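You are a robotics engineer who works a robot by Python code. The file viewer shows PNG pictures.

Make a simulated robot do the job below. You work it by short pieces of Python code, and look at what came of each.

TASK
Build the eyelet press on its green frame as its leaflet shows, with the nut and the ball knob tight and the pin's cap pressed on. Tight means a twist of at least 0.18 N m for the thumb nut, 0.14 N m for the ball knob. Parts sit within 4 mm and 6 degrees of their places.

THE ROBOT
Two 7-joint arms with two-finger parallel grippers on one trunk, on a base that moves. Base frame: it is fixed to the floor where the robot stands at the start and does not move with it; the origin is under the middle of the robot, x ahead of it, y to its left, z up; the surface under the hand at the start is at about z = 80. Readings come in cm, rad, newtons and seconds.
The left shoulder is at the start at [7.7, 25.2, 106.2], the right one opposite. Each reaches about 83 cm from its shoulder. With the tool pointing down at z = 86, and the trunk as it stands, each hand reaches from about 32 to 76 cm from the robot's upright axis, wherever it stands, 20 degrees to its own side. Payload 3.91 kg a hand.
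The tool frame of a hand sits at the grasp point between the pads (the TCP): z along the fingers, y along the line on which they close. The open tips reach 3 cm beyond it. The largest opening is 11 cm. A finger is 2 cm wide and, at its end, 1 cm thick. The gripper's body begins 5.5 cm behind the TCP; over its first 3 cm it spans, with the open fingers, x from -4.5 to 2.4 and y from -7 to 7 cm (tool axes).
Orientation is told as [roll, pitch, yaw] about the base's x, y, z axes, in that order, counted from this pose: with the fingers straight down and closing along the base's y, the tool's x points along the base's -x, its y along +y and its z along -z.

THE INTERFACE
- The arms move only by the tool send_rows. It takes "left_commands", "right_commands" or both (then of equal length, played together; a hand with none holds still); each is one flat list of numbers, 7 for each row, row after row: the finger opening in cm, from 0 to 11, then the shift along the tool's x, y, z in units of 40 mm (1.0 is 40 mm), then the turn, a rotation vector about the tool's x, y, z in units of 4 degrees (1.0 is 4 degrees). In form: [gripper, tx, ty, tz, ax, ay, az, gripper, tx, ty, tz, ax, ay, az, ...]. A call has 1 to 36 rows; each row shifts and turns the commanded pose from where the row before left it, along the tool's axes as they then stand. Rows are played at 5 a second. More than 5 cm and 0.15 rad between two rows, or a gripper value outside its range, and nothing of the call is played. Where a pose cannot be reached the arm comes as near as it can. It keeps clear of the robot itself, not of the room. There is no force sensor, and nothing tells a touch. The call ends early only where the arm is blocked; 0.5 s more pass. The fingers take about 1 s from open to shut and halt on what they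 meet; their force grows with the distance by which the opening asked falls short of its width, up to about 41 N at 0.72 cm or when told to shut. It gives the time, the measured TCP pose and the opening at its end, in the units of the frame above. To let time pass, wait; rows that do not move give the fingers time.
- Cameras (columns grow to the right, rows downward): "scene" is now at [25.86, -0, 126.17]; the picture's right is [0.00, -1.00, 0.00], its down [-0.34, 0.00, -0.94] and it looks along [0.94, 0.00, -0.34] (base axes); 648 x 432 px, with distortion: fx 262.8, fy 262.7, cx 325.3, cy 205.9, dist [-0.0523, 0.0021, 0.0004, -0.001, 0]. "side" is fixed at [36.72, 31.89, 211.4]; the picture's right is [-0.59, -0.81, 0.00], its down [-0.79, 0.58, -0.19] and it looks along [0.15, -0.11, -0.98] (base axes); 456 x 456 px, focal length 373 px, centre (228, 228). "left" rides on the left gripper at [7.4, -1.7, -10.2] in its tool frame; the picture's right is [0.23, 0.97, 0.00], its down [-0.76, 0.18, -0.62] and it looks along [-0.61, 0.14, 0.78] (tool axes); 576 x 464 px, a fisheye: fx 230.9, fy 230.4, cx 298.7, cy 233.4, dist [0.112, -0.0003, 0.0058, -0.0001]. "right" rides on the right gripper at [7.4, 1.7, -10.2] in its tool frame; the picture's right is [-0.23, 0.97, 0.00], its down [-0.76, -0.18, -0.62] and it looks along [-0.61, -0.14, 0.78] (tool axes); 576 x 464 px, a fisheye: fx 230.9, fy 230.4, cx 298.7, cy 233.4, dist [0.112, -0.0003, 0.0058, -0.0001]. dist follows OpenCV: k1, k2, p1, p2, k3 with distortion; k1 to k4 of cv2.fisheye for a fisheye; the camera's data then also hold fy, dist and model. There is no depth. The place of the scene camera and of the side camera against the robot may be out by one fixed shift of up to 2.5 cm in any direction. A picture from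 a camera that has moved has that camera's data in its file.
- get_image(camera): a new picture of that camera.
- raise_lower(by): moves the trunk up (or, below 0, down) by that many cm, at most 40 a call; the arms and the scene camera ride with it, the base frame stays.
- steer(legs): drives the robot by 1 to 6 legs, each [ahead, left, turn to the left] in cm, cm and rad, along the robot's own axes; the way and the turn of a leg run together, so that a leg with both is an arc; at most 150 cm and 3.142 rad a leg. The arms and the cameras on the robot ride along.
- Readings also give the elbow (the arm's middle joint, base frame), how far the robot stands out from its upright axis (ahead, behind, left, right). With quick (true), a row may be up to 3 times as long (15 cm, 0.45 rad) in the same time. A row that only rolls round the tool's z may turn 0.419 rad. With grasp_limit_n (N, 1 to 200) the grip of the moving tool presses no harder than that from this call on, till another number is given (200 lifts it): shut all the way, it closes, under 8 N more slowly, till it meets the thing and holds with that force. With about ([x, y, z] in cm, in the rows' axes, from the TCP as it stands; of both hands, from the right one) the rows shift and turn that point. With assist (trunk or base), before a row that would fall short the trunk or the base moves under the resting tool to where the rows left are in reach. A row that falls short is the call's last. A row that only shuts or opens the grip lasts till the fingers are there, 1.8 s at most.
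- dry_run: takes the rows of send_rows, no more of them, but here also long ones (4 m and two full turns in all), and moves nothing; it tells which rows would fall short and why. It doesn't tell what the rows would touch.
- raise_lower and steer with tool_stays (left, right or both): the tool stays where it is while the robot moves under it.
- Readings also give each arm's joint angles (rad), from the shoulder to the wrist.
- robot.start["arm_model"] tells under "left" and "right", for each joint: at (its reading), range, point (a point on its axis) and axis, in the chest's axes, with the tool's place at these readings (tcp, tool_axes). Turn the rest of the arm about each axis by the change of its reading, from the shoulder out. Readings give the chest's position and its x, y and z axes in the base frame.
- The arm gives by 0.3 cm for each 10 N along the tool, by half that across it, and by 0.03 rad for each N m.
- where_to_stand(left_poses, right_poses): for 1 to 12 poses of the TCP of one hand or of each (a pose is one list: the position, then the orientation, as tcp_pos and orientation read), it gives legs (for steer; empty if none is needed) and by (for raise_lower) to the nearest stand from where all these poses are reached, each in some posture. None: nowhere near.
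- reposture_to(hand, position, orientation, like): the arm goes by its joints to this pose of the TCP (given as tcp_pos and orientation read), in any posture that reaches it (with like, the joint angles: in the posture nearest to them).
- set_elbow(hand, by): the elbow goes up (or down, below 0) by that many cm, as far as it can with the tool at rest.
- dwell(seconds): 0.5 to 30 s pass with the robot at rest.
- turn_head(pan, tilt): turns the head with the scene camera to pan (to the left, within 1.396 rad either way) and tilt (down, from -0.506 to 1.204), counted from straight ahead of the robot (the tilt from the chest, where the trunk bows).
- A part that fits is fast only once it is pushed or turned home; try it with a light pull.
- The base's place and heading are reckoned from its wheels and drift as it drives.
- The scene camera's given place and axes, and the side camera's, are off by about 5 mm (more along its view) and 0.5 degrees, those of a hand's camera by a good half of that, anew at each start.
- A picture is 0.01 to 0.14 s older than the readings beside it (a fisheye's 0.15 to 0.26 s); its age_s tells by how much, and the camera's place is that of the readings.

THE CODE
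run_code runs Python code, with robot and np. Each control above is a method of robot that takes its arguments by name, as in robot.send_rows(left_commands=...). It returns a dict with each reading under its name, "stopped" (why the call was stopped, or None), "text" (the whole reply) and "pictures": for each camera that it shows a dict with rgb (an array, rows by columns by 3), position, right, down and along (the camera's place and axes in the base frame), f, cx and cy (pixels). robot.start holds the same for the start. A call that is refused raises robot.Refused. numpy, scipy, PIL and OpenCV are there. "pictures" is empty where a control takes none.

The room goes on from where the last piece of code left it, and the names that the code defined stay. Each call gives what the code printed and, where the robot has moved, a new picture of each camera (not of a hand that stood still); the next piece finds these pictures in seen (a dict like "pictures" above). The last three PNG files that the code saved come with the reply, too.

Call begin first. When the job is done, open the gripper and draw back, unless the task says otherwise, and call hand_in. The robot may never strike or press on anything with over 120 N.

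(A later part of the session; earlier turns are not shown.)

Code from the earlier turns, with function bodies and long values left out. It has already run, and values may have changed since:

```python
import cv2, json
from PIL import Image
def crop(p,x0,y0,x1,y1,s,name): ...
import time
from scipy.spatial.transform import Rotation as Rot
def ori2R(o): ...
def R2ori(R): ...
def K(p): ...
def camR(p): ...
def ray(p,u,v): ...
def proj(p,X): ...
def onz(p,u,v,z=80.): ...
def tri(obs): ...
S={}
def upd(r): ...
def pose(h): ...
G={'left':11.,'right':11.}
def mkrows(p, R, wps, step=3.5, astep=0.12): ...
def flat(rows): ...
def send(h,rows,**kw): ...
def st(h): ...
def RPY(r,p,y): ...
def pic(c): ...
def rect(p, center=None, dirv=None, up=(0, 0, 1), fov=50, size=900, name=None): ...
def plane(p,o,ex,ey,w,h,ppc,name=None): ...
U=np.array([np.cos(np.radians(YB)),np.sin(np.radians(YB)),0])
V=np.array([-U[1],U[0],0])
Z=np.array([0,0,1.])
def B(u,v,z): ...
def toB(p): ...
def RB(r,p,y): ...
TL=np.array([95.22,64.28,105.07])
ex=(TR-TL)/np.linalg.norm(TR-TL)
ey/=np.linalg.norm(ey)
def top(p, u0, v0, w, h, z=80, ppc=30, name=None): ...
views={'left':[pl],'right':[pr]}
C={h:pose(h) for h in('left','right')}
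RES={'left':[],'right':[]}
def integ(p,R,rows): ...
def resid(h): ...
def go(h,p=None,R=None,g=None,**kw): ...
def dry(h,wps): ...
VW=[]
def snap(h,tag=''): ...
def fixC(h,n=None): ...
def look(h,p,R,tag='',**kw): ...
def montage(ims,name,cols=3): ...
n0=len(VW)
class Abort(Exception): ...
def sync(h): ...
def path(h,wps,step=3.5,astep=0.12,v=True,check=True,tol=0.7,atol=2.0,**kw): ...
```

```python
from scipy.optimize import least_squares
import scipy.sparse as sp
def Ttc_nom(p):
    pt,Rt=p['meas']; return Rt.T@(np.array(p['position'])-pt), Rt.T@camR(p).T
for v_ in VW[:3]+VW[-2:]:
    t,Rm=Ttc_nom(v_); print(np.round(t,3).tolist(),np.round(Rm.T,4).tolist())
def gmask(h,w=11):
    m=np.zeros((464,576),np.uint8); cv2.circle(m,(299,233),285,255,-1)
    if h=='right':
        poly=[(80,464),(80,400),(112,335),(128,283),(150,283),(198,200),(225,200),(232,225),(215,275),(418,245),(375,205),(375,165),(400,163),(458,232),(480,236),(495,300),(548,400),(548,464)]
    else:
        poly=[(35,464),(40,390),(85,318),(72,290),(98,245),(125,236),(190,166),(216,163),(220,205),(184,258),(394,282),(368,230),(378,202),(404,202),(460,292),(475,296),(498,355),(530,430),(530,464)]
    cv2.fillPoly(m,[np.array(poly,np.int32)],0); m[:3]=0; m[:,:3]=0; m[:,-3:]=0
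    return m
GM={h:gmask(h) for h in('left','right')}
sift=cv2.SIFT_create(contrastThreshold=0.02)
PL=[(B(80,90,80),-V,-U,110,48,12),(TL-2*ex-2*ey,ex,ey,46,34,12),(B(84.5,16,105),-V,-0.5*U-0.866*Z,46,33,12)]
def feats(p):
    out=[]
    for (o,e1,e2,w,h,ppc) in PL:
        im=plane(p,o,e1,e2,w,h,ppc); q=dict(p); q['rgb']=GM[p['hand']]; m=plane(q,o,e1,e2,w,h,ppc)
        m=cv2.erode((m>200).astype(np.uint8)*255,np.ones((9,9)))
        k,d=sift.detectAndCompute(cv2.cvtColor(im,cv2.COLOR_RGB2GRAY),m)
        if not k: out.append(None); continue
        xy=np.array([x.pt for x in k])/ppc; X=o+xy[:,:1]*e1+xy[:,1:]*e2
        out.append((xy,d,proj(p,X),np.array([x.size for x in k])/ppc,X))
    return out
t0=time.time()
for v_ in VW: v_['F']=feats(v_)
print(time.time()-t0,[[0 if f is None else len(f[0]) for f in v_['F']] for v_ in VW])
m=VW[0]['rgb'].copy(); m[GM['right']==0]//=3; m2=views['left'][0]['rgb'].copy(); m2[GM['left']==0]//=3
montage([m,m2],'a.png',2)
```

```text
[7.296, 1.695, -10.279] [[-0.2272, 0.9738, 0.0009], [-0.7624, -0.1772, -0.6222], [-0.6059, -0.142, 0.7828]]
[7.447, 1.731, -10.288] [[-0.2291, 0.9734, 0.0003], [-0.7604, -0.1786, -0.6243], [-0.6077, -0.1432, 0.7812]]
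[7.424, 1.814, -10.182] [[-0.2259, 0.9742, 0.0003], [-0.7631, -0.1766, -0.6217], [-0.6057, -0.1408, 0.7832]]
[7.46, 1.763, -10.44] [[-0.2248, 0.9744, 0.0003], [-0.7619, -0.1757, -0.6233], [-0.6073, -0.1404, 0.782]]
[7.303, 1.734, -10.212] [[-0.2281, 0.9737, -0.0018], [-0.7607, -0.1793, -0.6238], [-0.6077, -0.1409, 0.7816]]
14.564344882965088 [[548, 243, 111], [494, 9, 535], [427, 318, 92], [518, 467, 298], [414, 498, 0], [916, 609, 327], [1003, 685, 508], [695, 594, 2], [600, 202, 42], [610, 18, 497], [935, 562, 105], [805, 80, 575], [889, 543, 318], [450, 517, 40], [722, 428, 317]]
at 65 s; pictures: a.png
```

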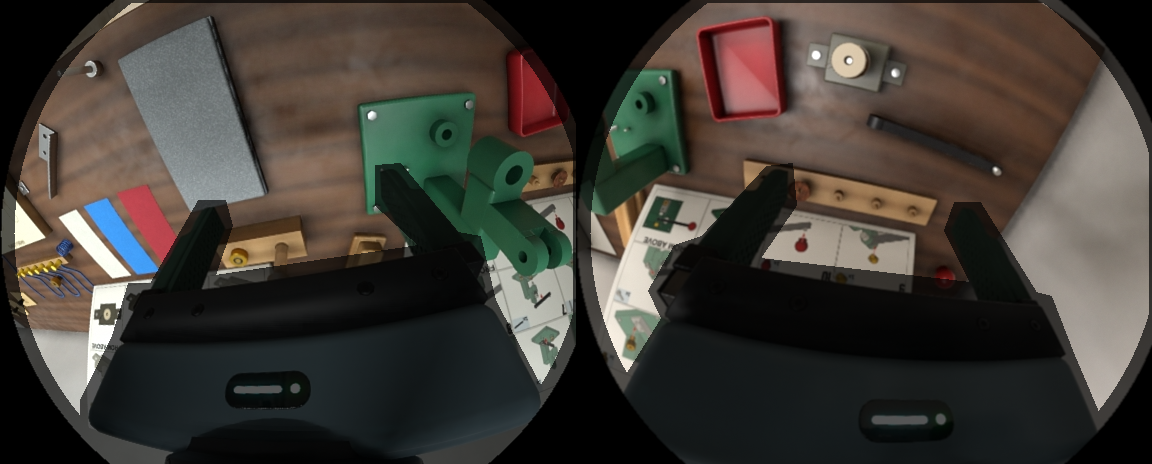

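```python
NOM={}
for h,sg in(('right',1),('left',-1)):
    Rm=np.array([[-0.2272*sg,0.9738,0],[-0.7618,-0.1777*sg,-0.623],[-0.6067,-0.1415*sg,0.7822]]).T
    u_,_,vt=np.linalg.svd(Rm); NOM[h]=(np.array([7.4,1.7*sg,-10.2]),u_@vt)
def toolfromcam(p):
    t,Rm=NOM[p['hand']]; u_,_,vt=np.linalg.svd(camR(p).T); Rt=(u_@vt)@Rm.T; return np.array(p['position'])-Rt@t,Rt
for v_ in VW:
    if v_['C'] is None: continue
    pt,Rt=toolfromcam(v_)
    print(toB(pt-v_['C'][0]),toB(np.degrees(Rot.from_matrix(Rt@v_['C'][1].T).as_rotvec())),'|',toB(v_['meas'][0]-v_['C'][0]),toB(np.degrees(Rot.from_matrix(v_['meas'][1]@v_['C'][1].T).as_rotvec())))
def tracks(vs,maxd=1.5):
    par={}
    def find(a):
        while par.setdefault(a,a)!=a: par[a]=par[par[a]]; a=par[a]
        return a
    bf=cv2.BFMatcher()
    for k in range(len(PL)):
        for i in range(len(vs)):
            for j in range(i):
                a,b=vs[i]['F'][k],vs[j]['F'][k]
                if a is None or b is None or len(a[0])<5 or len(b[0])<5: continue
                for m1,m2 in bf.knnMatch(a[1],b[1],k=2):
                    if m1.distance<0.7*m2.distance and m1.distance<220 and np.linalg.norm(a[0][m1.queryIdx]-b[0][m1.trainIdx])<maxd and a[3][m1.queryIdx]<1.2:
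                        par[find((i,k,m1.queryIdx))]=find((j,k,m1.trainIdx))
    T={}
    for a in list(par): T.setdefault(find(a),[]).append(a)
    out=[]; seen_=set()
    for t in T.values():
        ids=[a[0] for a in t]
        if len(set(ids))==len(ids) and len(ids)>=3:
            X=np.mean([vs[i]['F'][k][4][n] for i,k,n in t],0); key=tuple(np.round(X,1))
            if key in seen_: continue
            seen_.add(key); out.append((t[0][1],X,[(i,vs[i]['F'][k][2][n]) for i,k,n in t]))
    return out
TR_=tracks(VW); print(len(TR_),np.bincount([t[0] for t in TR_]),np.bincount([i for t in TR_ for i,_ in t[2]]))
```

```text
[0.2  0.07 0.11] [ 0.08 -0.11  0.12] | [0.11 0.09 0.04] [ 0.11 -0.17  0.12]
[0.04 0.01 0.21] [-0.08 -0.13 -0.01] | [0.09 0.03 0.12] [-0.11 -0.04  0.1 ]
[-0.21  0.04  0.2 ] [0.15 0.01 0.28] | [-0.17 -0.08  0.24] [ 0.17 -0.08  0.2 ]
[-0.24 -0.05  0.3 ] [0.2  0.15 0.07] | [-0.15 -0.05  0.21] [0.19 0.11 0.13]
[-0.14  0.1   0.24] [-0.28 -0.1   0.05] | [-0.1  -0.08  0.17] [-0.28 -0.07  0.18]
[-0.21 -0.06  0.09] [0.23 0.01 0.34] | [-0.11 -0.09 -0.01] [0.23 0.   0.29]
[-0.04  0.05  0.15] [-0.14 -0.2   0.29] | [-0.15  0.01  0.13] [-0.23 -0.12  0.34]
684 [123 369 192] [121  95 131 202 119 303 359 137 109  78 219 134 273 108 229]
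at 65 s; pictures: none, as the robot has not moved
```

```python
def rv2R(v): return Rot.from_rotvec(v).as_matrix()
def prior(p):
    a,Ra=toolfromcam(p); b,Rb=p['meas']
    return (a+b)/2, rv2R(Rot.from_matrix(Rb@Ra.T).as_rotvec()/2)@Ra
CAL={h:np.zeros(6) for h in NOM}
def camtool(h,cal=None):
    cal=CAL[h] if cal is None else cal; t,Rm=NOM[h]; return t+cal[:3], rv2R(cal[3:])@Rm
def setcam(p,pt,Rt,cal=None):
    t,Rm=camtool(p['hand'],cal); Rc=Rt@Rm
    q={k:p[k] for k in p if k not in('position','right','down','along')}
    q.update(position=pt+Rt@t,right=Rc[:,0],down=Rc[:,1],along=Rc[:,2],tool=(pt,Rt)); return q
def BA(vs,TR_,hands=('right',),sig=0.35,verbose=True):
    nv=len(vs); pr_=[prior(v) for v in vs]
    obs=[[(n,uv) for n,t in enumerate(TR_) for i,uv in t[2] if i==j] for j in range(nv)]
    oi=[np.array([n for n,_ in o],int) for o in obs]; ou=[np.array([u for _,u in o]).reshape(-1,2) for o in obs]
    X=np.array([t[1] for t in TR_]); cal={h:CAL[h].copy() for h in hands}; D=np.zeros((nv,6))
    nc=6*len(hands); N=nc+6*nv+3*len(X)
    def f(j,d,c,Xs): return (proj(setcam(vs[j],pr_[j][0]+d[:3],rv2R(d[3:])@pr_[j][1],c),Xs)-ou[j]).ravel()
    for it in range(14):
        rows=[];cols=[];vals=[];res=[];m=0;allr=[]
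        c_=max(3*0.6**it,0.5)
        for j in range(nv):
            if len(oi[j])==0: continue
            h=vs[j]['hand']; Xs=X[oi[j]]; r0=f(j,D[j],cal[h],Xs); e=np.linalg.norm(r0.reshape(-1,2),axis=1); allr.append(e)
            w=np.repeat(1/np.sqrt(1+(e/c_)**2),2)/sig; n=len(r0); ar=np.arange(n)+m
            for k in range(6):
                d=np.zeros(6); d[k]=1e-5
                rows+=[ar,ar]; cols+=[np.full(n,6*hands.index(h)+k),np.full(n,nc+6*j+k)]
                vals+=[(f(j,D[j],cal[h]+d,Xs)-r0)/1e-5*w,(f(j,D[j]+d,cal[h],Xs)-r0)/1e-5*w]
            for k in range(3):
                d=np.zeros(3); d[k]=1e-5
                rows.append(ar); cols.append(np.repeat(nc+6*nv+3*oi[j]+k,2)); vals.append((f(j,D[j],cal[h],Xs+d)-r0)/1e-5*w)
            res.append(r0*w); m+=n
        pw=np.r_[np.tile([1/.3]*3+[1/.006]*3,len(hands)),np.tile([1/.06]*3+[1/.001]*3,nv),np.full(3*len(X),1/5.)]
        x0=np.r_[np.concatenate([cal[h] for h in hands]),D.ravel(),(X-np.array([t[1] for t in TR_])).ravel()]
        J=sp.csr_matrix((np.concatenate(vals),(np.concatenate(rows),np.concatenate(cols))),shape=(m,N)); r=np.concatenate(res)
        H=(J.T@J+sp.diags(pw**2)).tocsc(); g=J.T@r+pw**2*x0
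        import scipy.sparse.linalg as sl
        lu=sl.splu(H); dx=-lu.solve(g)
        for i,h in enumerate(hands): cal[h]+=dx[6*i:6*i+6]
        D+=dx[nc:nc+6*nv].reshape(nv,6); X+=dx[nc+6*nv:].reshape(-1,3)
    E=np.zeros((N,nc)); E[:nc]=np.eye(nc); sd=np.sqrt(np.diag(lu.solve(E)[:nc]))
    if verbose:
        print('median err',np.median(np.concatenate(allr)))
        for i,h in enumerate(hands): print(h,np.round(cal[h][:3],3),np.degrees(cal[h][3:]),'sd',np.round(sd[6*i:6*i+3],3),np.degrees(sd[6*i+3:6*i+6]))
        print('pose delta rms',np.sqrt((D[:,:3]**2).mean(0)),np.degrees(np.sqrt((D[:,3:]**2).mean(0))))
    return cal,[(pr_[j][0]+D[j,:3],rv2R(D[j,3:])@pr_[j][1]) for j in range(nv)],X
cal,poses,X=BA(VW,TR_)
k0=np.array([t[0] for t in TR_]); XB=np.array([toB(x) for x in X])
print(np.histogram(XB[k0==0,2],bins=np.arange(79,82.5,0.15)))
```

```text
median err 0.11907830873229021
right [0.03 0.23 0.04] [-0.11  0.26  0.03] sd [0.04 0.03 0.08] [0.03 0.04 0.07]
pose delta rms [0.03 0.05 0.04] [0.03 0.03 0.06]
(array([ 0,  1,  0,  2,  1,  5,  7,  3,  3,  5,  2,  8,  5,  8, 11,  7,  9, 16,  5,  1,  1,  3,  4]), array([79.  , 79.15, 79.3 , 79.45, 79.6 , 79.75, 79.9 , 80.05, 80.2 , 80.35, 80.5 , 80.65, 80.8 , 80.95, 81.1 , 81.25, 81.4 , 81.55, 81.7 , 81.85, 82.  ,
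       82.15, 82.3 , 82.45]))
at 65 s; pictures: none, as the robot has not moved
```

```python
CAL['right']=cal['right']
CV=[setcam(v,*ps) for v,ps in zip(VW,poses)]
def gridview(p,o,e1,e2,w,h,ppc,gain=1.0,step=1,lab=None):
    # o: centre in bench coords; e1 (right), e2 (down) bench dirs
    o=np.array(o,float); e1=np.array(e1,float); e2=np.array(e2,float); o0=o-e1*w/2-e2*h/2
    im=plane(p,B(*o0),B(*e1),B(*e2),w,h,ppc)
    im=np.ascontiguousarray((255*np.clip(im/255.*gain,0,1)**0.8).astype(np.uint8)); ov=im.copy()
    for e,L,ax in((e1,w,0),(e2,h,1)):
        k=np.argmax(abs(e)); s=np.sign(e[k]); a=o0[k]; b=a+s*L
        for c in np.arange(np.ceil(min(a,b)/step)*step,max(a,b),step):
            x=int(round((c-a)*s*ppc))
            if ax==0: cv2.line(ov,(x,0),(x,im.shape[0]),(255,255,255),1); cv2.putText(im,'%g'%c,(x+2,12),0,0.4,(255,255,0),1); cv2.putText(ov,'%g'%c,(x+2,12),0,0.4,(255,255,0),1)
            else: cv2.line(ov,(0,x),(im.shape[1],x),(255,255,255),1); cv2.putText(im,'%g'%c,(2,x-2),0,0.4,(255,255,0),1); cv2.putText(ov,'%g'%c,(2,x-2),0,0.4,(255,255,0),1)
    im=cv2.addWeighted(im,0.78,ov,0.22,0)
    if lab is not None: cv2.putText(im,str(lab),(30,35),0,0.7,(0,255,255),2)
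    return im
def gtop(p,u,v,z,w=16,h=16,ppc=40,**k): return gridview(p,(u,v,z),(0,-1,0),(-1,0,0),w,h,ppc,lab=p.get('id'),**k)
def gside(p,u,v,z,w=16,h=16,ppc=40,**k): return gridview(p,(u,v,z),(1,0,0),(0,0,-1),w,h,ppc,lab=p.get('id'),**k)
def gfront(p,u,v,z,w=16,h=16,ppc=40,**k): return gridview(p,(u,v,z),(0,-1,0),(0,0,-1),w,h,ppc,lab=p.get('id'),**k)
montage([gtop(CV[i],56,39,81.2,gain=1.3) for i in (2,5,7,13)],'a.png',2)
montage([gside(CV[13],57,40,89,16,20,45,gain=1.6),gfront(CV[3],56,41,89,16,20,45,gain=1.8)],'b.png',2)
```

```text
at 65 s; pictures: a.png, b.png
```

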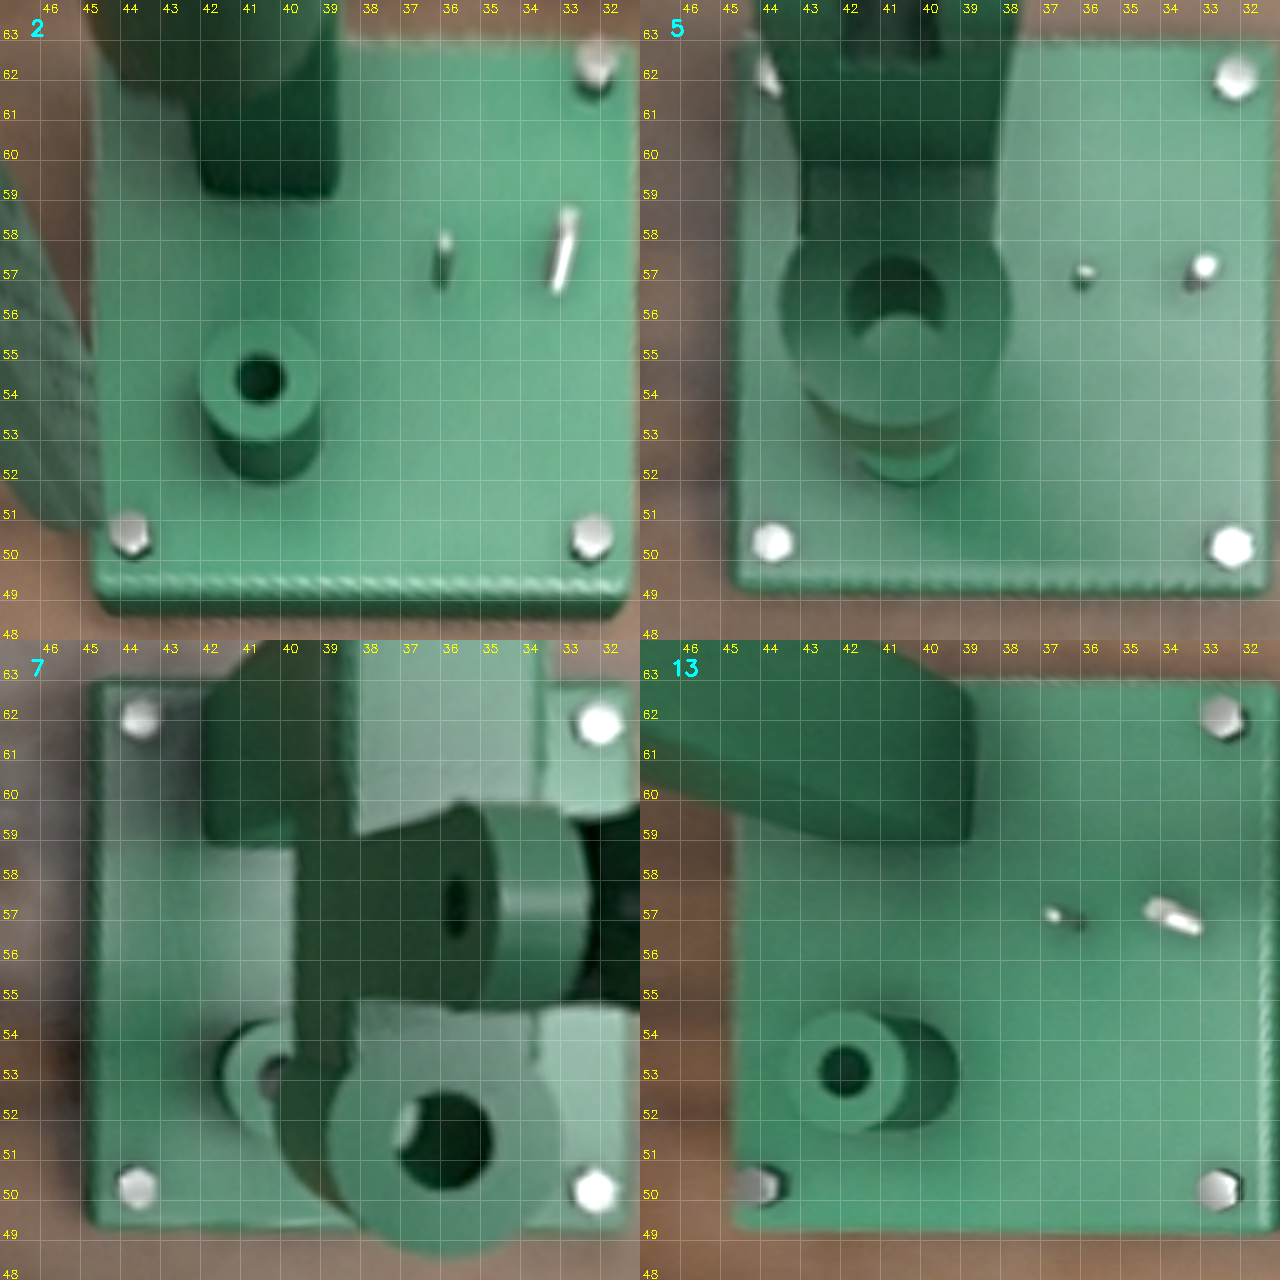

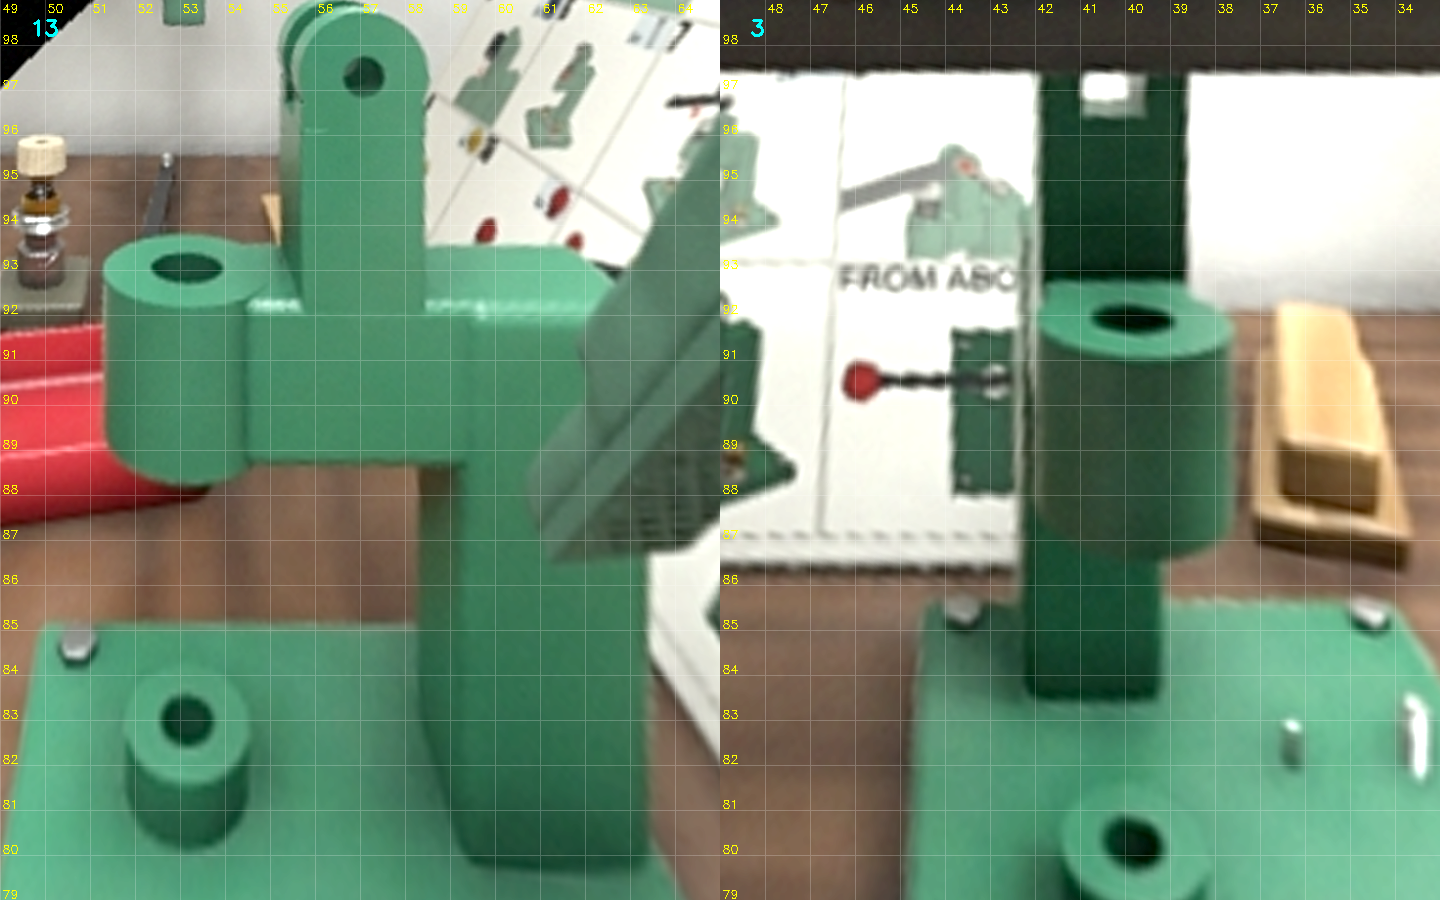

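```python
from scipy.ndimage import map_coordinates, gaussian_filter
MB=np.array([U,V,Z])  # bench->world: X@MB
def circ(c,r,ax=(0,0,1),n=28,a0=0,a1=2*np.pi):
    ax=np.array(ax,float); ax/=np.linalg.norm(ax)
    e1=np.cross([0,1,0],ax) if abs(ax[1])<0.8 else np.cross([0,0,1],ax); e1/=np.linalg.norm(e1); e2=np.cross(ax,e1)
    t=a0+(a1-a0)*(np.arange(n)+.5)/n
    return np.array(c,float)+r*(np.outer(np.cos(t),e1)+np.outer(np.sin(t),e2)), np.outer(-np.sin(t),e1)+np.outer(np.cos(t),e2)
def line(a,b,n=10,m=0.08):
    a=np.array(a,float); b=np.array(b,float); t=np.linspace(m,1-m,n)[:,None]; d=(b-a)/np.linalg.norm(b-a)
    return a+t*(b-a),np.tile(d,(n,1))
def silh(a,b,r,cam,n=8,m=0.1):
    a=np.array(a,float); b=np.array(b,float); d=(b-a)/np.linalg.norm(b-a); w=cam-a; w=w-d*(w@d); L=np.linalg.norm(w); w/=L; s=np.cross(d,w)
    c=min(r/L,1); out=[line(a+r*(c*w+k*np.sqrt(1-c*c)*s),b+r*(c*w+k*np.sqrt(1-c*c)*s),n,m) for k in(1,-1)]
    return np.vstack([o[0] for o in out]),np.vstack([o[1] for o in out])
def inside(Q,prims):
    m=np.zeros(Q.shape[:-1],bool)
    for pr in prims:
        if pr[0]=='box': m|=np.all((Q>np.array(pr[1]))&(Q<np.array(pr[2])),-1)
        elif pr[0]=='cyl':
            a=np.array(pr[1],float); d=np.array(pr[2],float)-a; L=np.linalg.norm(d); d/=L; t=(Q-a)@d
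            m|=(t>0)&(t<L)&(np.linalg.norm(Q-a-t[...,None]*d,axis=-1)<pr[3])
        elif pr[0]=='obox':
            m|=np.all(abs((Q-pr[1])@pr[2])<np.array(pr[3]),-1)
    return m
def visible(Pts,cam,prims,s0=0.25):
    d=cam-Pts; L=np.linalg.norm(d,axis=1,keepdims=True); d=d/L; s=np.arange(s0,22,0.2)
    Q=Pts[:,None]+d[:,None]*s[None,:,None]
    return ~(inside(Q,prims)&(s[None]<L-1)).any(1)
def fingers(p):
    if 'tool' not in p or p.get('w') is None: return []
    pt,Rt=p['tool']; w=p['w']; out=[]
    for s_ in(1,-1):
        out.append(('obox',MB@(pt+Rt@[0,s_*(w/2+0.55),1.0]),MB@Rt,(1.15,0.65,2.15)))
        out.append(('obox',MB@(pt+Rt@[0,s_*(w/2+0.8),-3]),MB@Rt,(1.3,0.9,3)))
    out.append(('obox',MB@(pt+Rt@[-1,0,-7]),MB@Rt,(3.5,7,1.7)))
    return out
def prep(p):
    if 'fl' not in p: p['fl']=gaussian_filter(np.sqrt(p['rgb'].astype(np.float32)/255)*255,(0.5,0.5,0))
    return p['fl']
def edges(p,Pts,Tn,rng,thr=4):
    uv=proj(p,Pts@MB); t=proj(p,(Pts+0.01*Tn)@MB)-uv; t/=np.maximum(np.linalg.norm(t,axis=1,keepdims=True),1e-9); n=np.stack([-t[:,1],t[:,0]],1)
    s=np.arange(-rng-1,rng+1.01,0.25); im=prep(p); prof=0
    for k in(-0.7,0,0.7):
        Q=uv[:,None]+n[:,None]*s[None,:,None]+k*t[:,None]
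        prof=prof+cv2.remap(im,Q[...,0].astype(np.float32),Q[...,1].astype(np.float32),cv2.INTER_CUBIC)/3
    g=np.linalg.norm(prof[:,4:]-prof[:,:-4],axis=2); s2=s[2:-2]
    lm=np.zeros_like(g); lm[:,1:-1]=np.where((g[:,1:-1]>=g[:,2:])&(g[:,1:-1]>=g[:,:-2]),g[:,1:-1],0)
    i=np.argmax(np.sqrt(lm)*np.exp(-0.5*(s2/rng)**2),1); ar=np.arange(len(i)); i=np.clip(i,1,len(s2)-2)
    a,b,c=g[ar,i-1],g[ar,i],g[ar,i+1]; off=s2[i]+0.25*np.clip(0.5*(a-c)/np.minimum(a-2*b+c,-1e-6),-1,1)
    H_,W_=im.shape[:2]
    ok=(lm[ar,i]>thr)&(uv[:,0]>4)&(uv[:,0]<W_-5)&(uv[:,1]>4)&(uv[:,1]<H_-5)
    if p.get('model')=='fisheye': ok&=np.hypot(uv[:,0]-299,uv[:,1]-233)<288
    return uv+n*off[:,None],n,ok
def camB(p): return MB@np.array(p['position'])
def curves(model,x,p):
    cs=model(x,camB(p)); return np.vstack([c[0] for c in cs]),np.vstack([c[1] for c in cs])
def fit(model,x0,vs,free=None,occ=lambda x:[],rngs=(4,3,2,1.5,1.2),sig=None,verbose=True,fing=True,thr=4):
    x=dict(x0); free=list(x0) if free is None else free; sg=np.array([(sig or {}).get(k,1.0) for k in free]); v0=np.array([x0[k] for k in free],float)
    for rng in rngs:
        ob=[]
        for p in vs:
            Pts,Tn=curves(model,x,p); e,n,ok=edges(p,Pts,Tn,rng,thr); ok&=visible(Pts,camB(p),occ(x)+(fingers(p) if fing else [])); ob.append((e,n,ok))
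        def f(v):
            y=dict(x); y.update(zip(free,v))
            r=np.concatenate([(((proj(p,curves(model,y,p)[0]@MB)-e)*n).sum(1))[ok] for p,(e,n,ok) in zip(vs,ob)])
            return np.r_[r,0.3*(v-v0)/sg]
        so=least_squares(f,[x[k] for k in free],loss='cauchy',f_scale=max(0.35,rng/5),max_nfev=15); x.update(zip(free,map(float,so.x)))
    if verbose:
        sd=np.sqrt(np.diag(np.linalg.pinv(so.jac.T@so.jac)))*0.4
        print(' '.join('%s=%.3f(%.3f)'%(k,x[k],s_) for k,s_ in zip(free,sd)),'| n',len(so.fun),'med %.2f'%np.median(abs(so.fun)))
    return x
def overlay(p,model,x,center,fov=20,size=500,occ=None,gain=1.3,up=None,dots=True):
    if up is None: up=U if abs((B(*center)-p['position'])[2])/np.linalg.norm(B(*center)-p['position'])>0.9 else Z
    q=rect(p,B(*center),up=up,fov=fov,size=size); im=np.ascontiguousarray((255*np.clip(q['rgb']/255.*gain,0,1)**0.8).astype(np.uint8))
    if model is not None:
        Pts,_=curves(model,x,p)
        if occ is not None: Pts=Pts[visible(Pts,camB(p),occ(x)+fingers(p))]
        for u,v in proj(q,Pts@MB):
            if abs(u)<5000 and abs(v)<5000: cv2.circle(im,(int(u*8),int(v*8)),10,(255,0,255),-1,cv2.LINE_AA,3)
    cv2.putText(im,str(p.get('id')),(5,20),0,0.6,(0,255,255),2); return im
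F=dict(u=53.1,v=40.5,yaw=0.,zp=81.2,zb=83.,rb=1.4,rbh=0.58,zh=93.,zh0=89.,rh=1.8,rhh=0.75,pu=3.85,pz=97.7,hw=1.6,gw=0.5,rp=0.4,rc=1.35,su=3.85,v1=-4.3,v2=-7.2,z1=82.2,z2=83.,r1=.22,r2=.25,u0=-3.8,u1=9.9,va=-9.2,vb=4.4,cu0=5.9,cu1=9.4,cw=1.7)
def FW(x,P_):
    c,s_=np.cos(x['yaw']),np.sin(x['yaw']); P_=np.array(P_,float); return np.array([x['u']+c*P_[0]-s_*P_[1],x['v']+s_*P_[0]+c*P_[1],P_[2]])
def frame_holes(x,cam):
    w=lambda *a:FW(x,a); ay=w(0,1,0)-w(0,0,0); sd=1 if cam[1]>x['v'] else -1
    return [circ(w(0,0,x['zb']),x['rbh']),circ(w(0,0,x['zb']),x['rb']),circ(w(0,0,x['zh']),x['rhh']),circ(w(0,0,x['zh']),x['rh'],a0=1.1,a1=2*np.pi-1.1),
      silh(w(0,0,x['zp']),w(0,0,x['zb']),x['rb'],cam,4,0.2),silh(w(0,0,x['zh0']),w(0,0,x['zh']),x['rh'],cam),
      circ(w(x['pu'],sd*x['hw'],x['pz']),x['rp'],ay,n=20),circ(w(x['pu'],sd*x['hw'],x['pz']),x['rc'],ay,n=14,a0=0,a1=np.pi),
      silh(w(x['su'],x['v1'],x['zp']),w(x['su'],x['v1'],x['z1']),x['r1'],cam,4,0.2),silh(w(x['su'],x['v2'],x['zp']),w(x['su'],x['v2'],x['z2']),x['r2'],cam,6,0.15)]
def frame_occ(x):
    u,v=x['u'],x['v']
    return [('cyl',(u,v,x['zp']),(u,v,x['zb']-.03),x['rb']-.05),('cyl',(u,v,x['zh0']),(u,v,x['zh']-.03),x['rh']-.05),('box',(u+1,v-1.55,x['zh0']),(u+9.4,v+1.55,x['zh']-.03)),('box',(u+5.9,v-1.7,80),(u+9.4,v+1.7,x['zh'])),('box',(u+x['pu']-1.3,v-x['hw']+.03,x['zh']),(u+x['pu']+1.3,v+x['hw']-.03,x['pz']+0.9)),('box',(u-3.7,v-9.1,79),(u+9.8,v+4.3,x['zp']-.05))]
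F1=fit(frame_holes,F,CV,free='u v zb zh pu pz hw'.split(),occ=frame_occ,rngs=(5,4,3))
F1=fit(frame_holes,F1,CV,free='u v zb rb rbh zh rh rhh pu pz hw rp rc su v1 v2 r1 r2'.split(),occ=frame_occ,rngs=(3,2,1.5,1.2))
montage([overlay(CV[i],frame_holes,F1,c,f,600,frame_occ) for i,c,f in((13,(55,40,95),45),(7,(55,40,95),40),(0,(55,40,95),35),(13,(55,38,82),35),(2,(55,38,82),28),(6,(55,38,85),30))],'a.png')
```

```text
u=53.132(0.003) v=40.299(0.002) zb=82.717(0.006) zh=92.938(0.005) pu=3.615(0.005) pz=97.563(0.005) hw=1.670(0.004) | n 1904 med 0.35
u=53.169(0.003) v=40.314(0.003) zb=82.689(0.006) rb=1.395(0.004) rbh=0.571(0.004) zh=92.936(0.004) rh=1.898(0.003) rhh=0.795(0.003) pu=3.581(0.005) pz=97.561(0.007) hw=1.672(0.007) rp=0.407(0.004) rc=1.344(0.005) su=3.744(0.008) v1=-4.355(0.011) v2=-7.169(0.010) r1=0.122(0.008) r2=0.202(0.006) | n 1900 med 0.17
at 65 s; pictures: a.png
```

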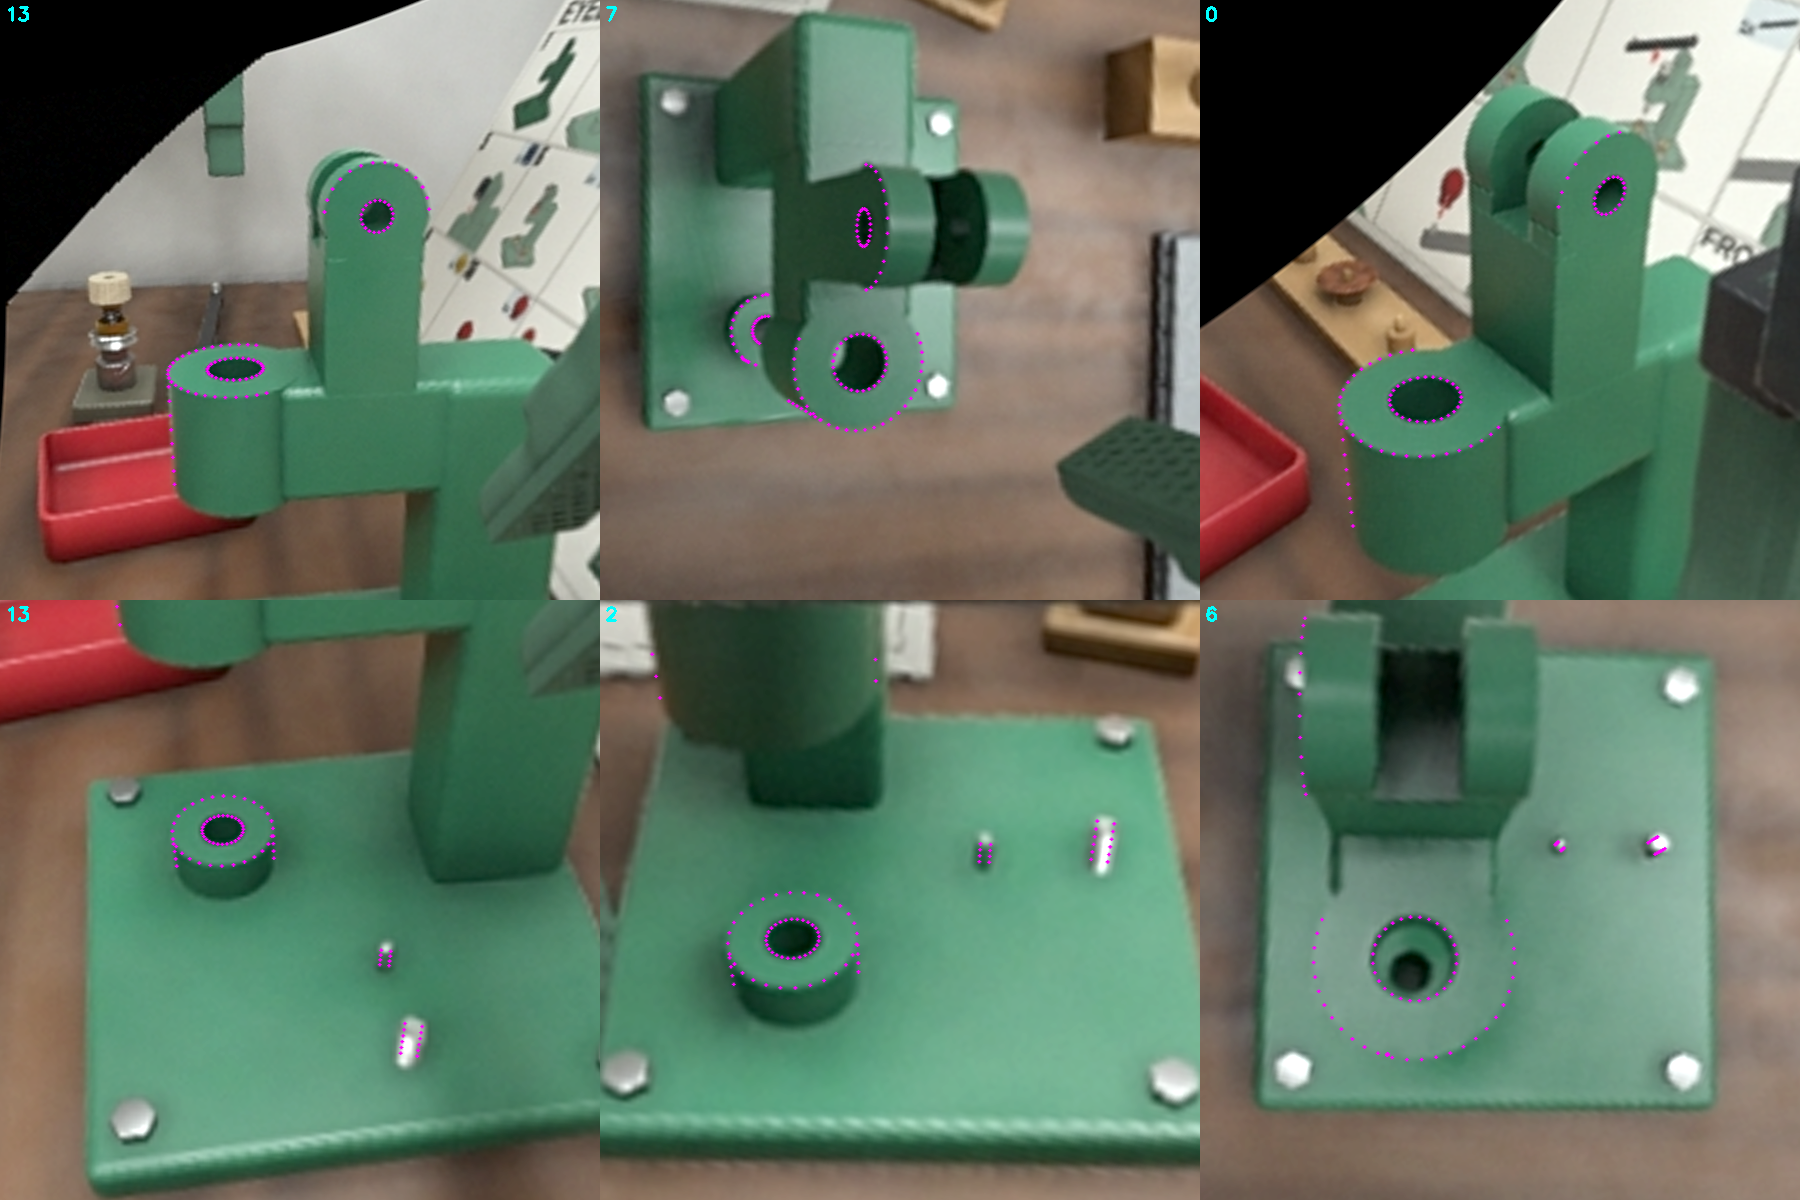

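```python
def arc_to(c,r,cam,half=1.2,n=12):
    a=np.arctan2(cam[1]-c[1],cam[0]-c[0]); return circ(c,r,(0,0,1),n,a-half,a+half)
def frame_all(x,cam):
    w=lambda *a:FW(x,a); ay=w(0,1,0)-w(0,0,0); sd=1 if cam[1]>x['v'] else -1
    cs=frame_holes(x,cam)
    cs+=[arc_to(w(0,0,x['zp']),x['rb'],cam),arc_to(w(0,0,x['zh0']),x['rh'],cam,0.9)]
    for s_ in(1,-1):
        cs.append(circ(w(x['pu'],s_*x['gw'],x['pz']),x['rc'],ay,n=14,a0=0,a1=np.pi))
    cs.append(circ(w(x['pu'],-sd*x['hw'],x['pz']),x['rc'],ay,n=14,a0=0,a1=np.pi))
    for a in(x['bu0'],x['bu1']):
        for b in(x['bv0'],x['bv1']): cs.append(circ(w(a,b,x['zbolt']),x['rbolt'],n=12))
    # plate outline: far edges at the top, near edges at the foot
    for (a,b,near) in(((x['u0'],x['va']),(x['u0'],x['vb']),cam[0]<x['u']-4),((x['u1'],x['va']),(x['u1'],x['vb']),cam[0]>x['u']+10),((x['u0'],x['va']),(x['u1'],x['va']),cam[1]<x['v']-9.3),((x['u0'],x['vb']),(x['u1'],x['vb']),cam[1]>x['v']+4.5)):
        if not near: cs.append(line(w(*a,x['zpe']),w(*b,x['zpe']),14))
    return cs
def frame_occ(x):
    u,v=x['u'],x['v']; pu=u+x['pu']
    o=[('cyl',(u,v,x['zp']),(u,v,x['zb']-.03),x['rb']-.05),('cyl',(u,v,x['zh0']),(u,v,x['zh']-.03),x['rh']-.05),('box',(u+1,v-1.6,x['zh0']+.1),(u+9.4,v+1.6,x['zh']-.03)),('box',(u+5.8,v-1.7,80),(u+9.4,v+1.7,x['zh'])),('box',(pu-1.25,v-x['hw']+.05,x['zh']),(pu+1.25,v+x['hw']-.05,x['pz']-.8)),('box',(u-3.6,v-8.8,79),(u+9.6,v+4.2,x['zp']-.1))]
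    for s_ in(1,-1): o.append(('cyl',(pu,v+s_*(x['gw']+.05),x['pz']),(pu,v+s_*(x['hw']-.05),x['pz']),x['rc']-.05))
    return o
F1.update(bu0=-2.9,bu1=8.75,bv0=-7.9,bv1=3.55,zbolt=81.55,rbolt=0.45,zpe=81.1,gw=0.55,zh0=89.2,u0=-3.85,u1=9.8,va=-8.95,vb=4.55)
F1=fit(frame_all,F1,CV,free='u v yaw zp zb zh zh0 pu pz hw gw rc su v1 v2 bu0 bu1 bv0 bv1 zbolt rbolt zpe u0 u1 va vb'.split(),occ=frame_occ,rngs=(3,2,1.5,1.2))
print(np.degrees(F1['yaw']))
montage([overlay(CV[i],frame_all,F1,c,f,600,frame_occ) for i,c,f in((13,(55,40,95),45),(7,(55,40,95),40),(6,(55,40,92),40),(13,(55,38,82),45),(2,(55,38,82),38),(8,(55,38,82),30))],'a.png')
montage([gtop(CV[i],61.3,15.5,83,14,10,50) for i in (0,8,11,14)],'b.png',2)
```

```text
u=53.171(0.002) v=40.320(0.002) yaw=-0.009(0.000) zp=81.333(0.012) zb=82.683(0.006) zh=92.932(0.003) zh0=89.333(0.009) pu=3.588(0.004) pz=97.570(0.005) hw=1.659(0.004) gw=0.623(0.005) rc=1.333(0.004) su=3.796(0.008) v1=-4.330(0.011) v2=-7.144(0.010) bu0=-2.807(0.006) bu1=8.775(0.009) bv0=-8.031(0.006) bv1=3.295(0.008) zbolt=81.639(0.010) rbolt=0.461(0.003) zpe=81.407(0.022) u0=-3.696(0.010) u1=9.798(0.017) va=-9.004(0.015) vb=4.198(0.016) | n 3439 med 0.19
-0.5116152274043367
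at 65 s; pictures: a.png, b.png
```

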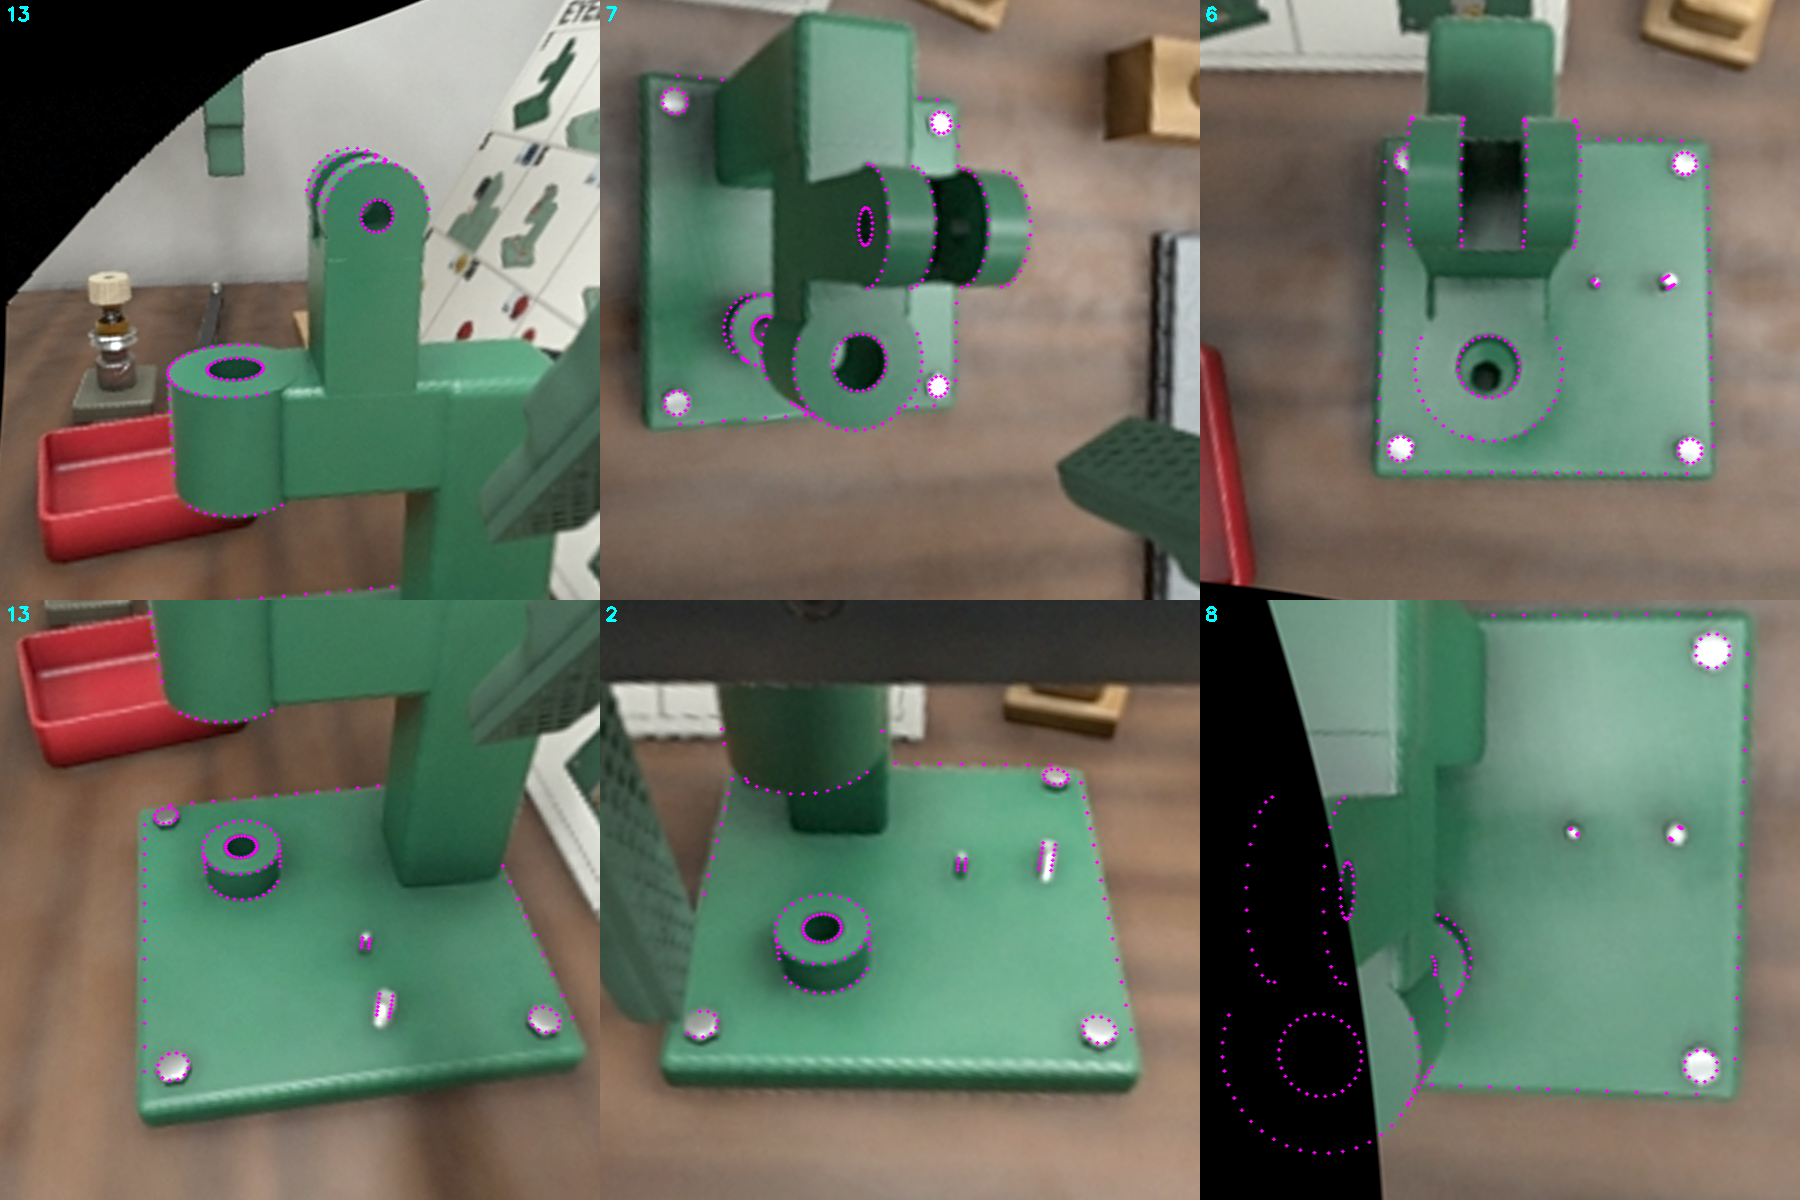

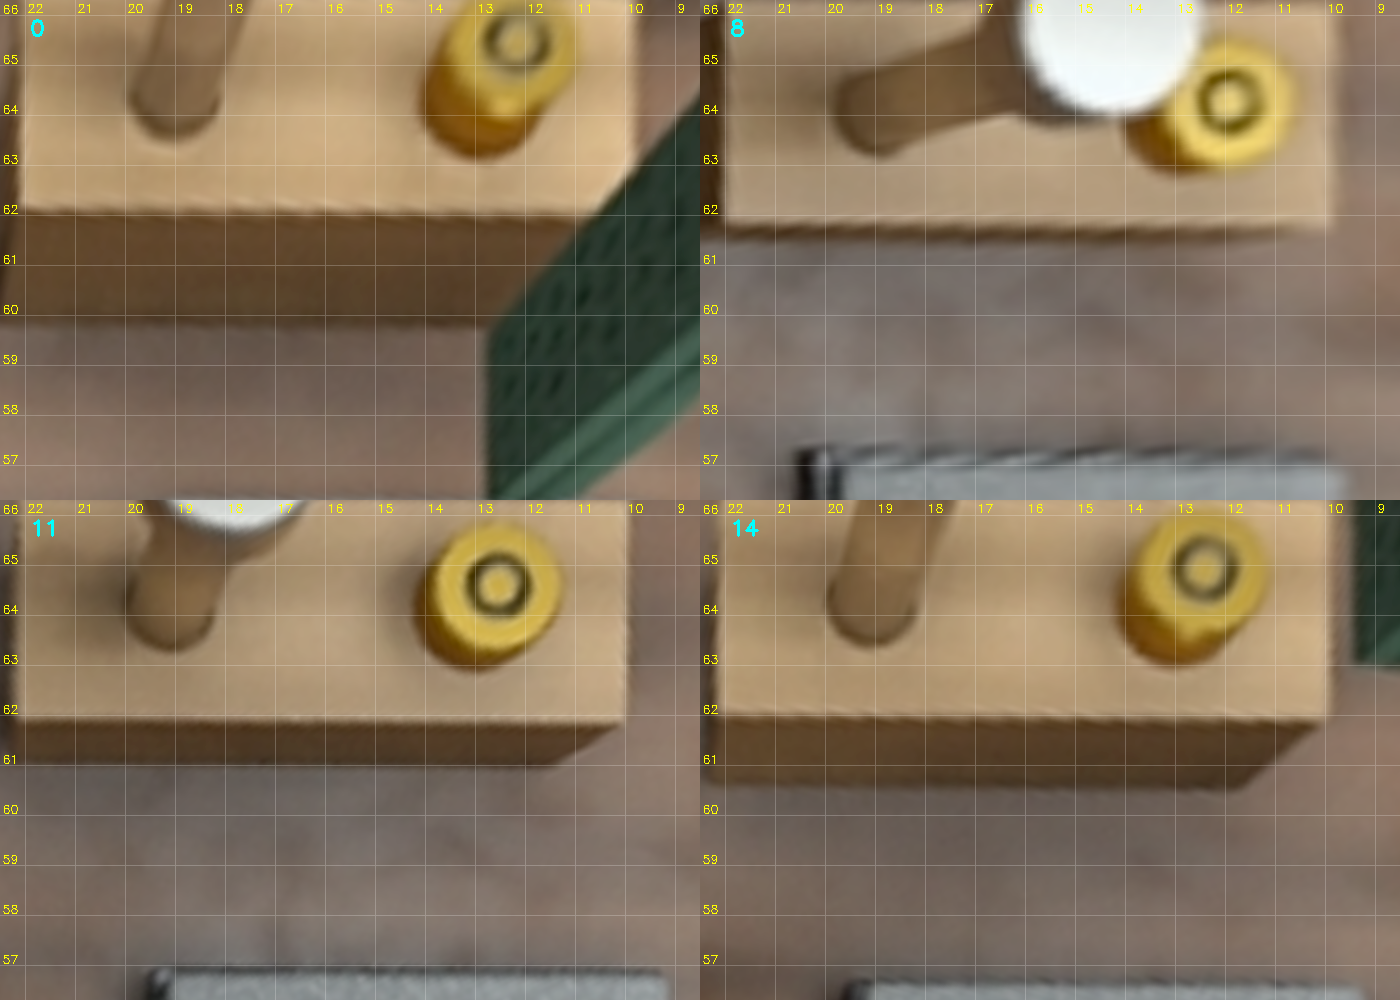

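```python
def vcyl(c,r,z0,z1,cam,bottom=True,top=True,n=5):
    cs=[silh((c[0],c[1],z0),(c[0],c[1],z1),r,cam,n,0.15)]
    if top: cs.append(circ((c[0],c[1],z1),r))
    if bottom: cs.append(arc_to((c[0],c[1],z0),r,cam))
    return cs
def blockm(x,cam):
    cs=vcyl((x['du'],x['dv']),x['dr'],x['zk'],x['dz'],cam)
    cs+=vcyl((x['ru'],x['rv']),x['rr'],x['zk'],x['rz0'],cam,top=False,n=12)
    cs+=vcyl((x['ru2'],x['rv2']),x['hr'],x['rz0'],x['rz1'],cam)
    cs+=[line((x['k0'],11,x['zk']),(x['k0']+x['ks'],22,x['zk']),20),line((x['k0'],11,x['zt']),(x['k0']+x['ks'],22,x['zt']),20)]
    return cs
def blocko(x): return [('cyl',(x['ru'],x['rv'],x['rz0']),(x['ru'],x['rv'],x['rz1']-.03),x['hr']-.05),('cyl',(x['ru'],x['rv'],x['zk']),(x['ru'],x['rv'],x['rz1']-.1),x['rr']-.05)]
o=[]
for i,(u,v) in((8,(1471-1152,221)),(9,(372,633-464)),(11,(1357-1152,611-464)),(10,(842-576,675-464)),(14,(285,232))): o.append((CV[i],u,v))
X_,e=tri(o); print(toB(X_),e)
K0=dict(du=63.8,dv=13.3,dr=1.15,zk=83.5,dz=84.6,ru=63.9,rv=19.2,ru2=toB(X_)[0],rv2=toB(X_)[1],rr=0.75,hr=1.35,rz0=toB(X_)[2]-0.8,rz1=toB(X_)[2],k0=61.7,ks=0.1,zt=80.)
bv=[CV[i] for i in(0,5,6,8,9,10,11,12,14)]
K1=fit(blockm,K0,bv,occ=blocko)
montage([overlay(CV[i],blockm,K1,(63.8,16,85),30,600,blocko) for i in(0,8,11,14,9,13)],'a.png')
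```

```text
[63.96 19.28 90.09] [[-0.9, 0.4], [-0.5, -0.9], [0.3, 0.6], [0.4, 0.6], [-0.8, -0.3]]
du=63.832(0.013) dv=13.322(0.016) dr=0.982(0.009) zk=83.392(0.017) dz=84.477(0.027) ru=63.961(0.009) rv=19.214(0.008) ru2=63.982(0.009) rv2=19.236(0.011) rr=0.797(0.006) hr=1.336(0.006) rz0=89.039(0.031) rz1=90.301(0.020) k0=61.723(0.010) ks=0.084(0.014) zt=79.929(0.025) | n 1265 med 0.17
at 65 s; pictures: a.png
```

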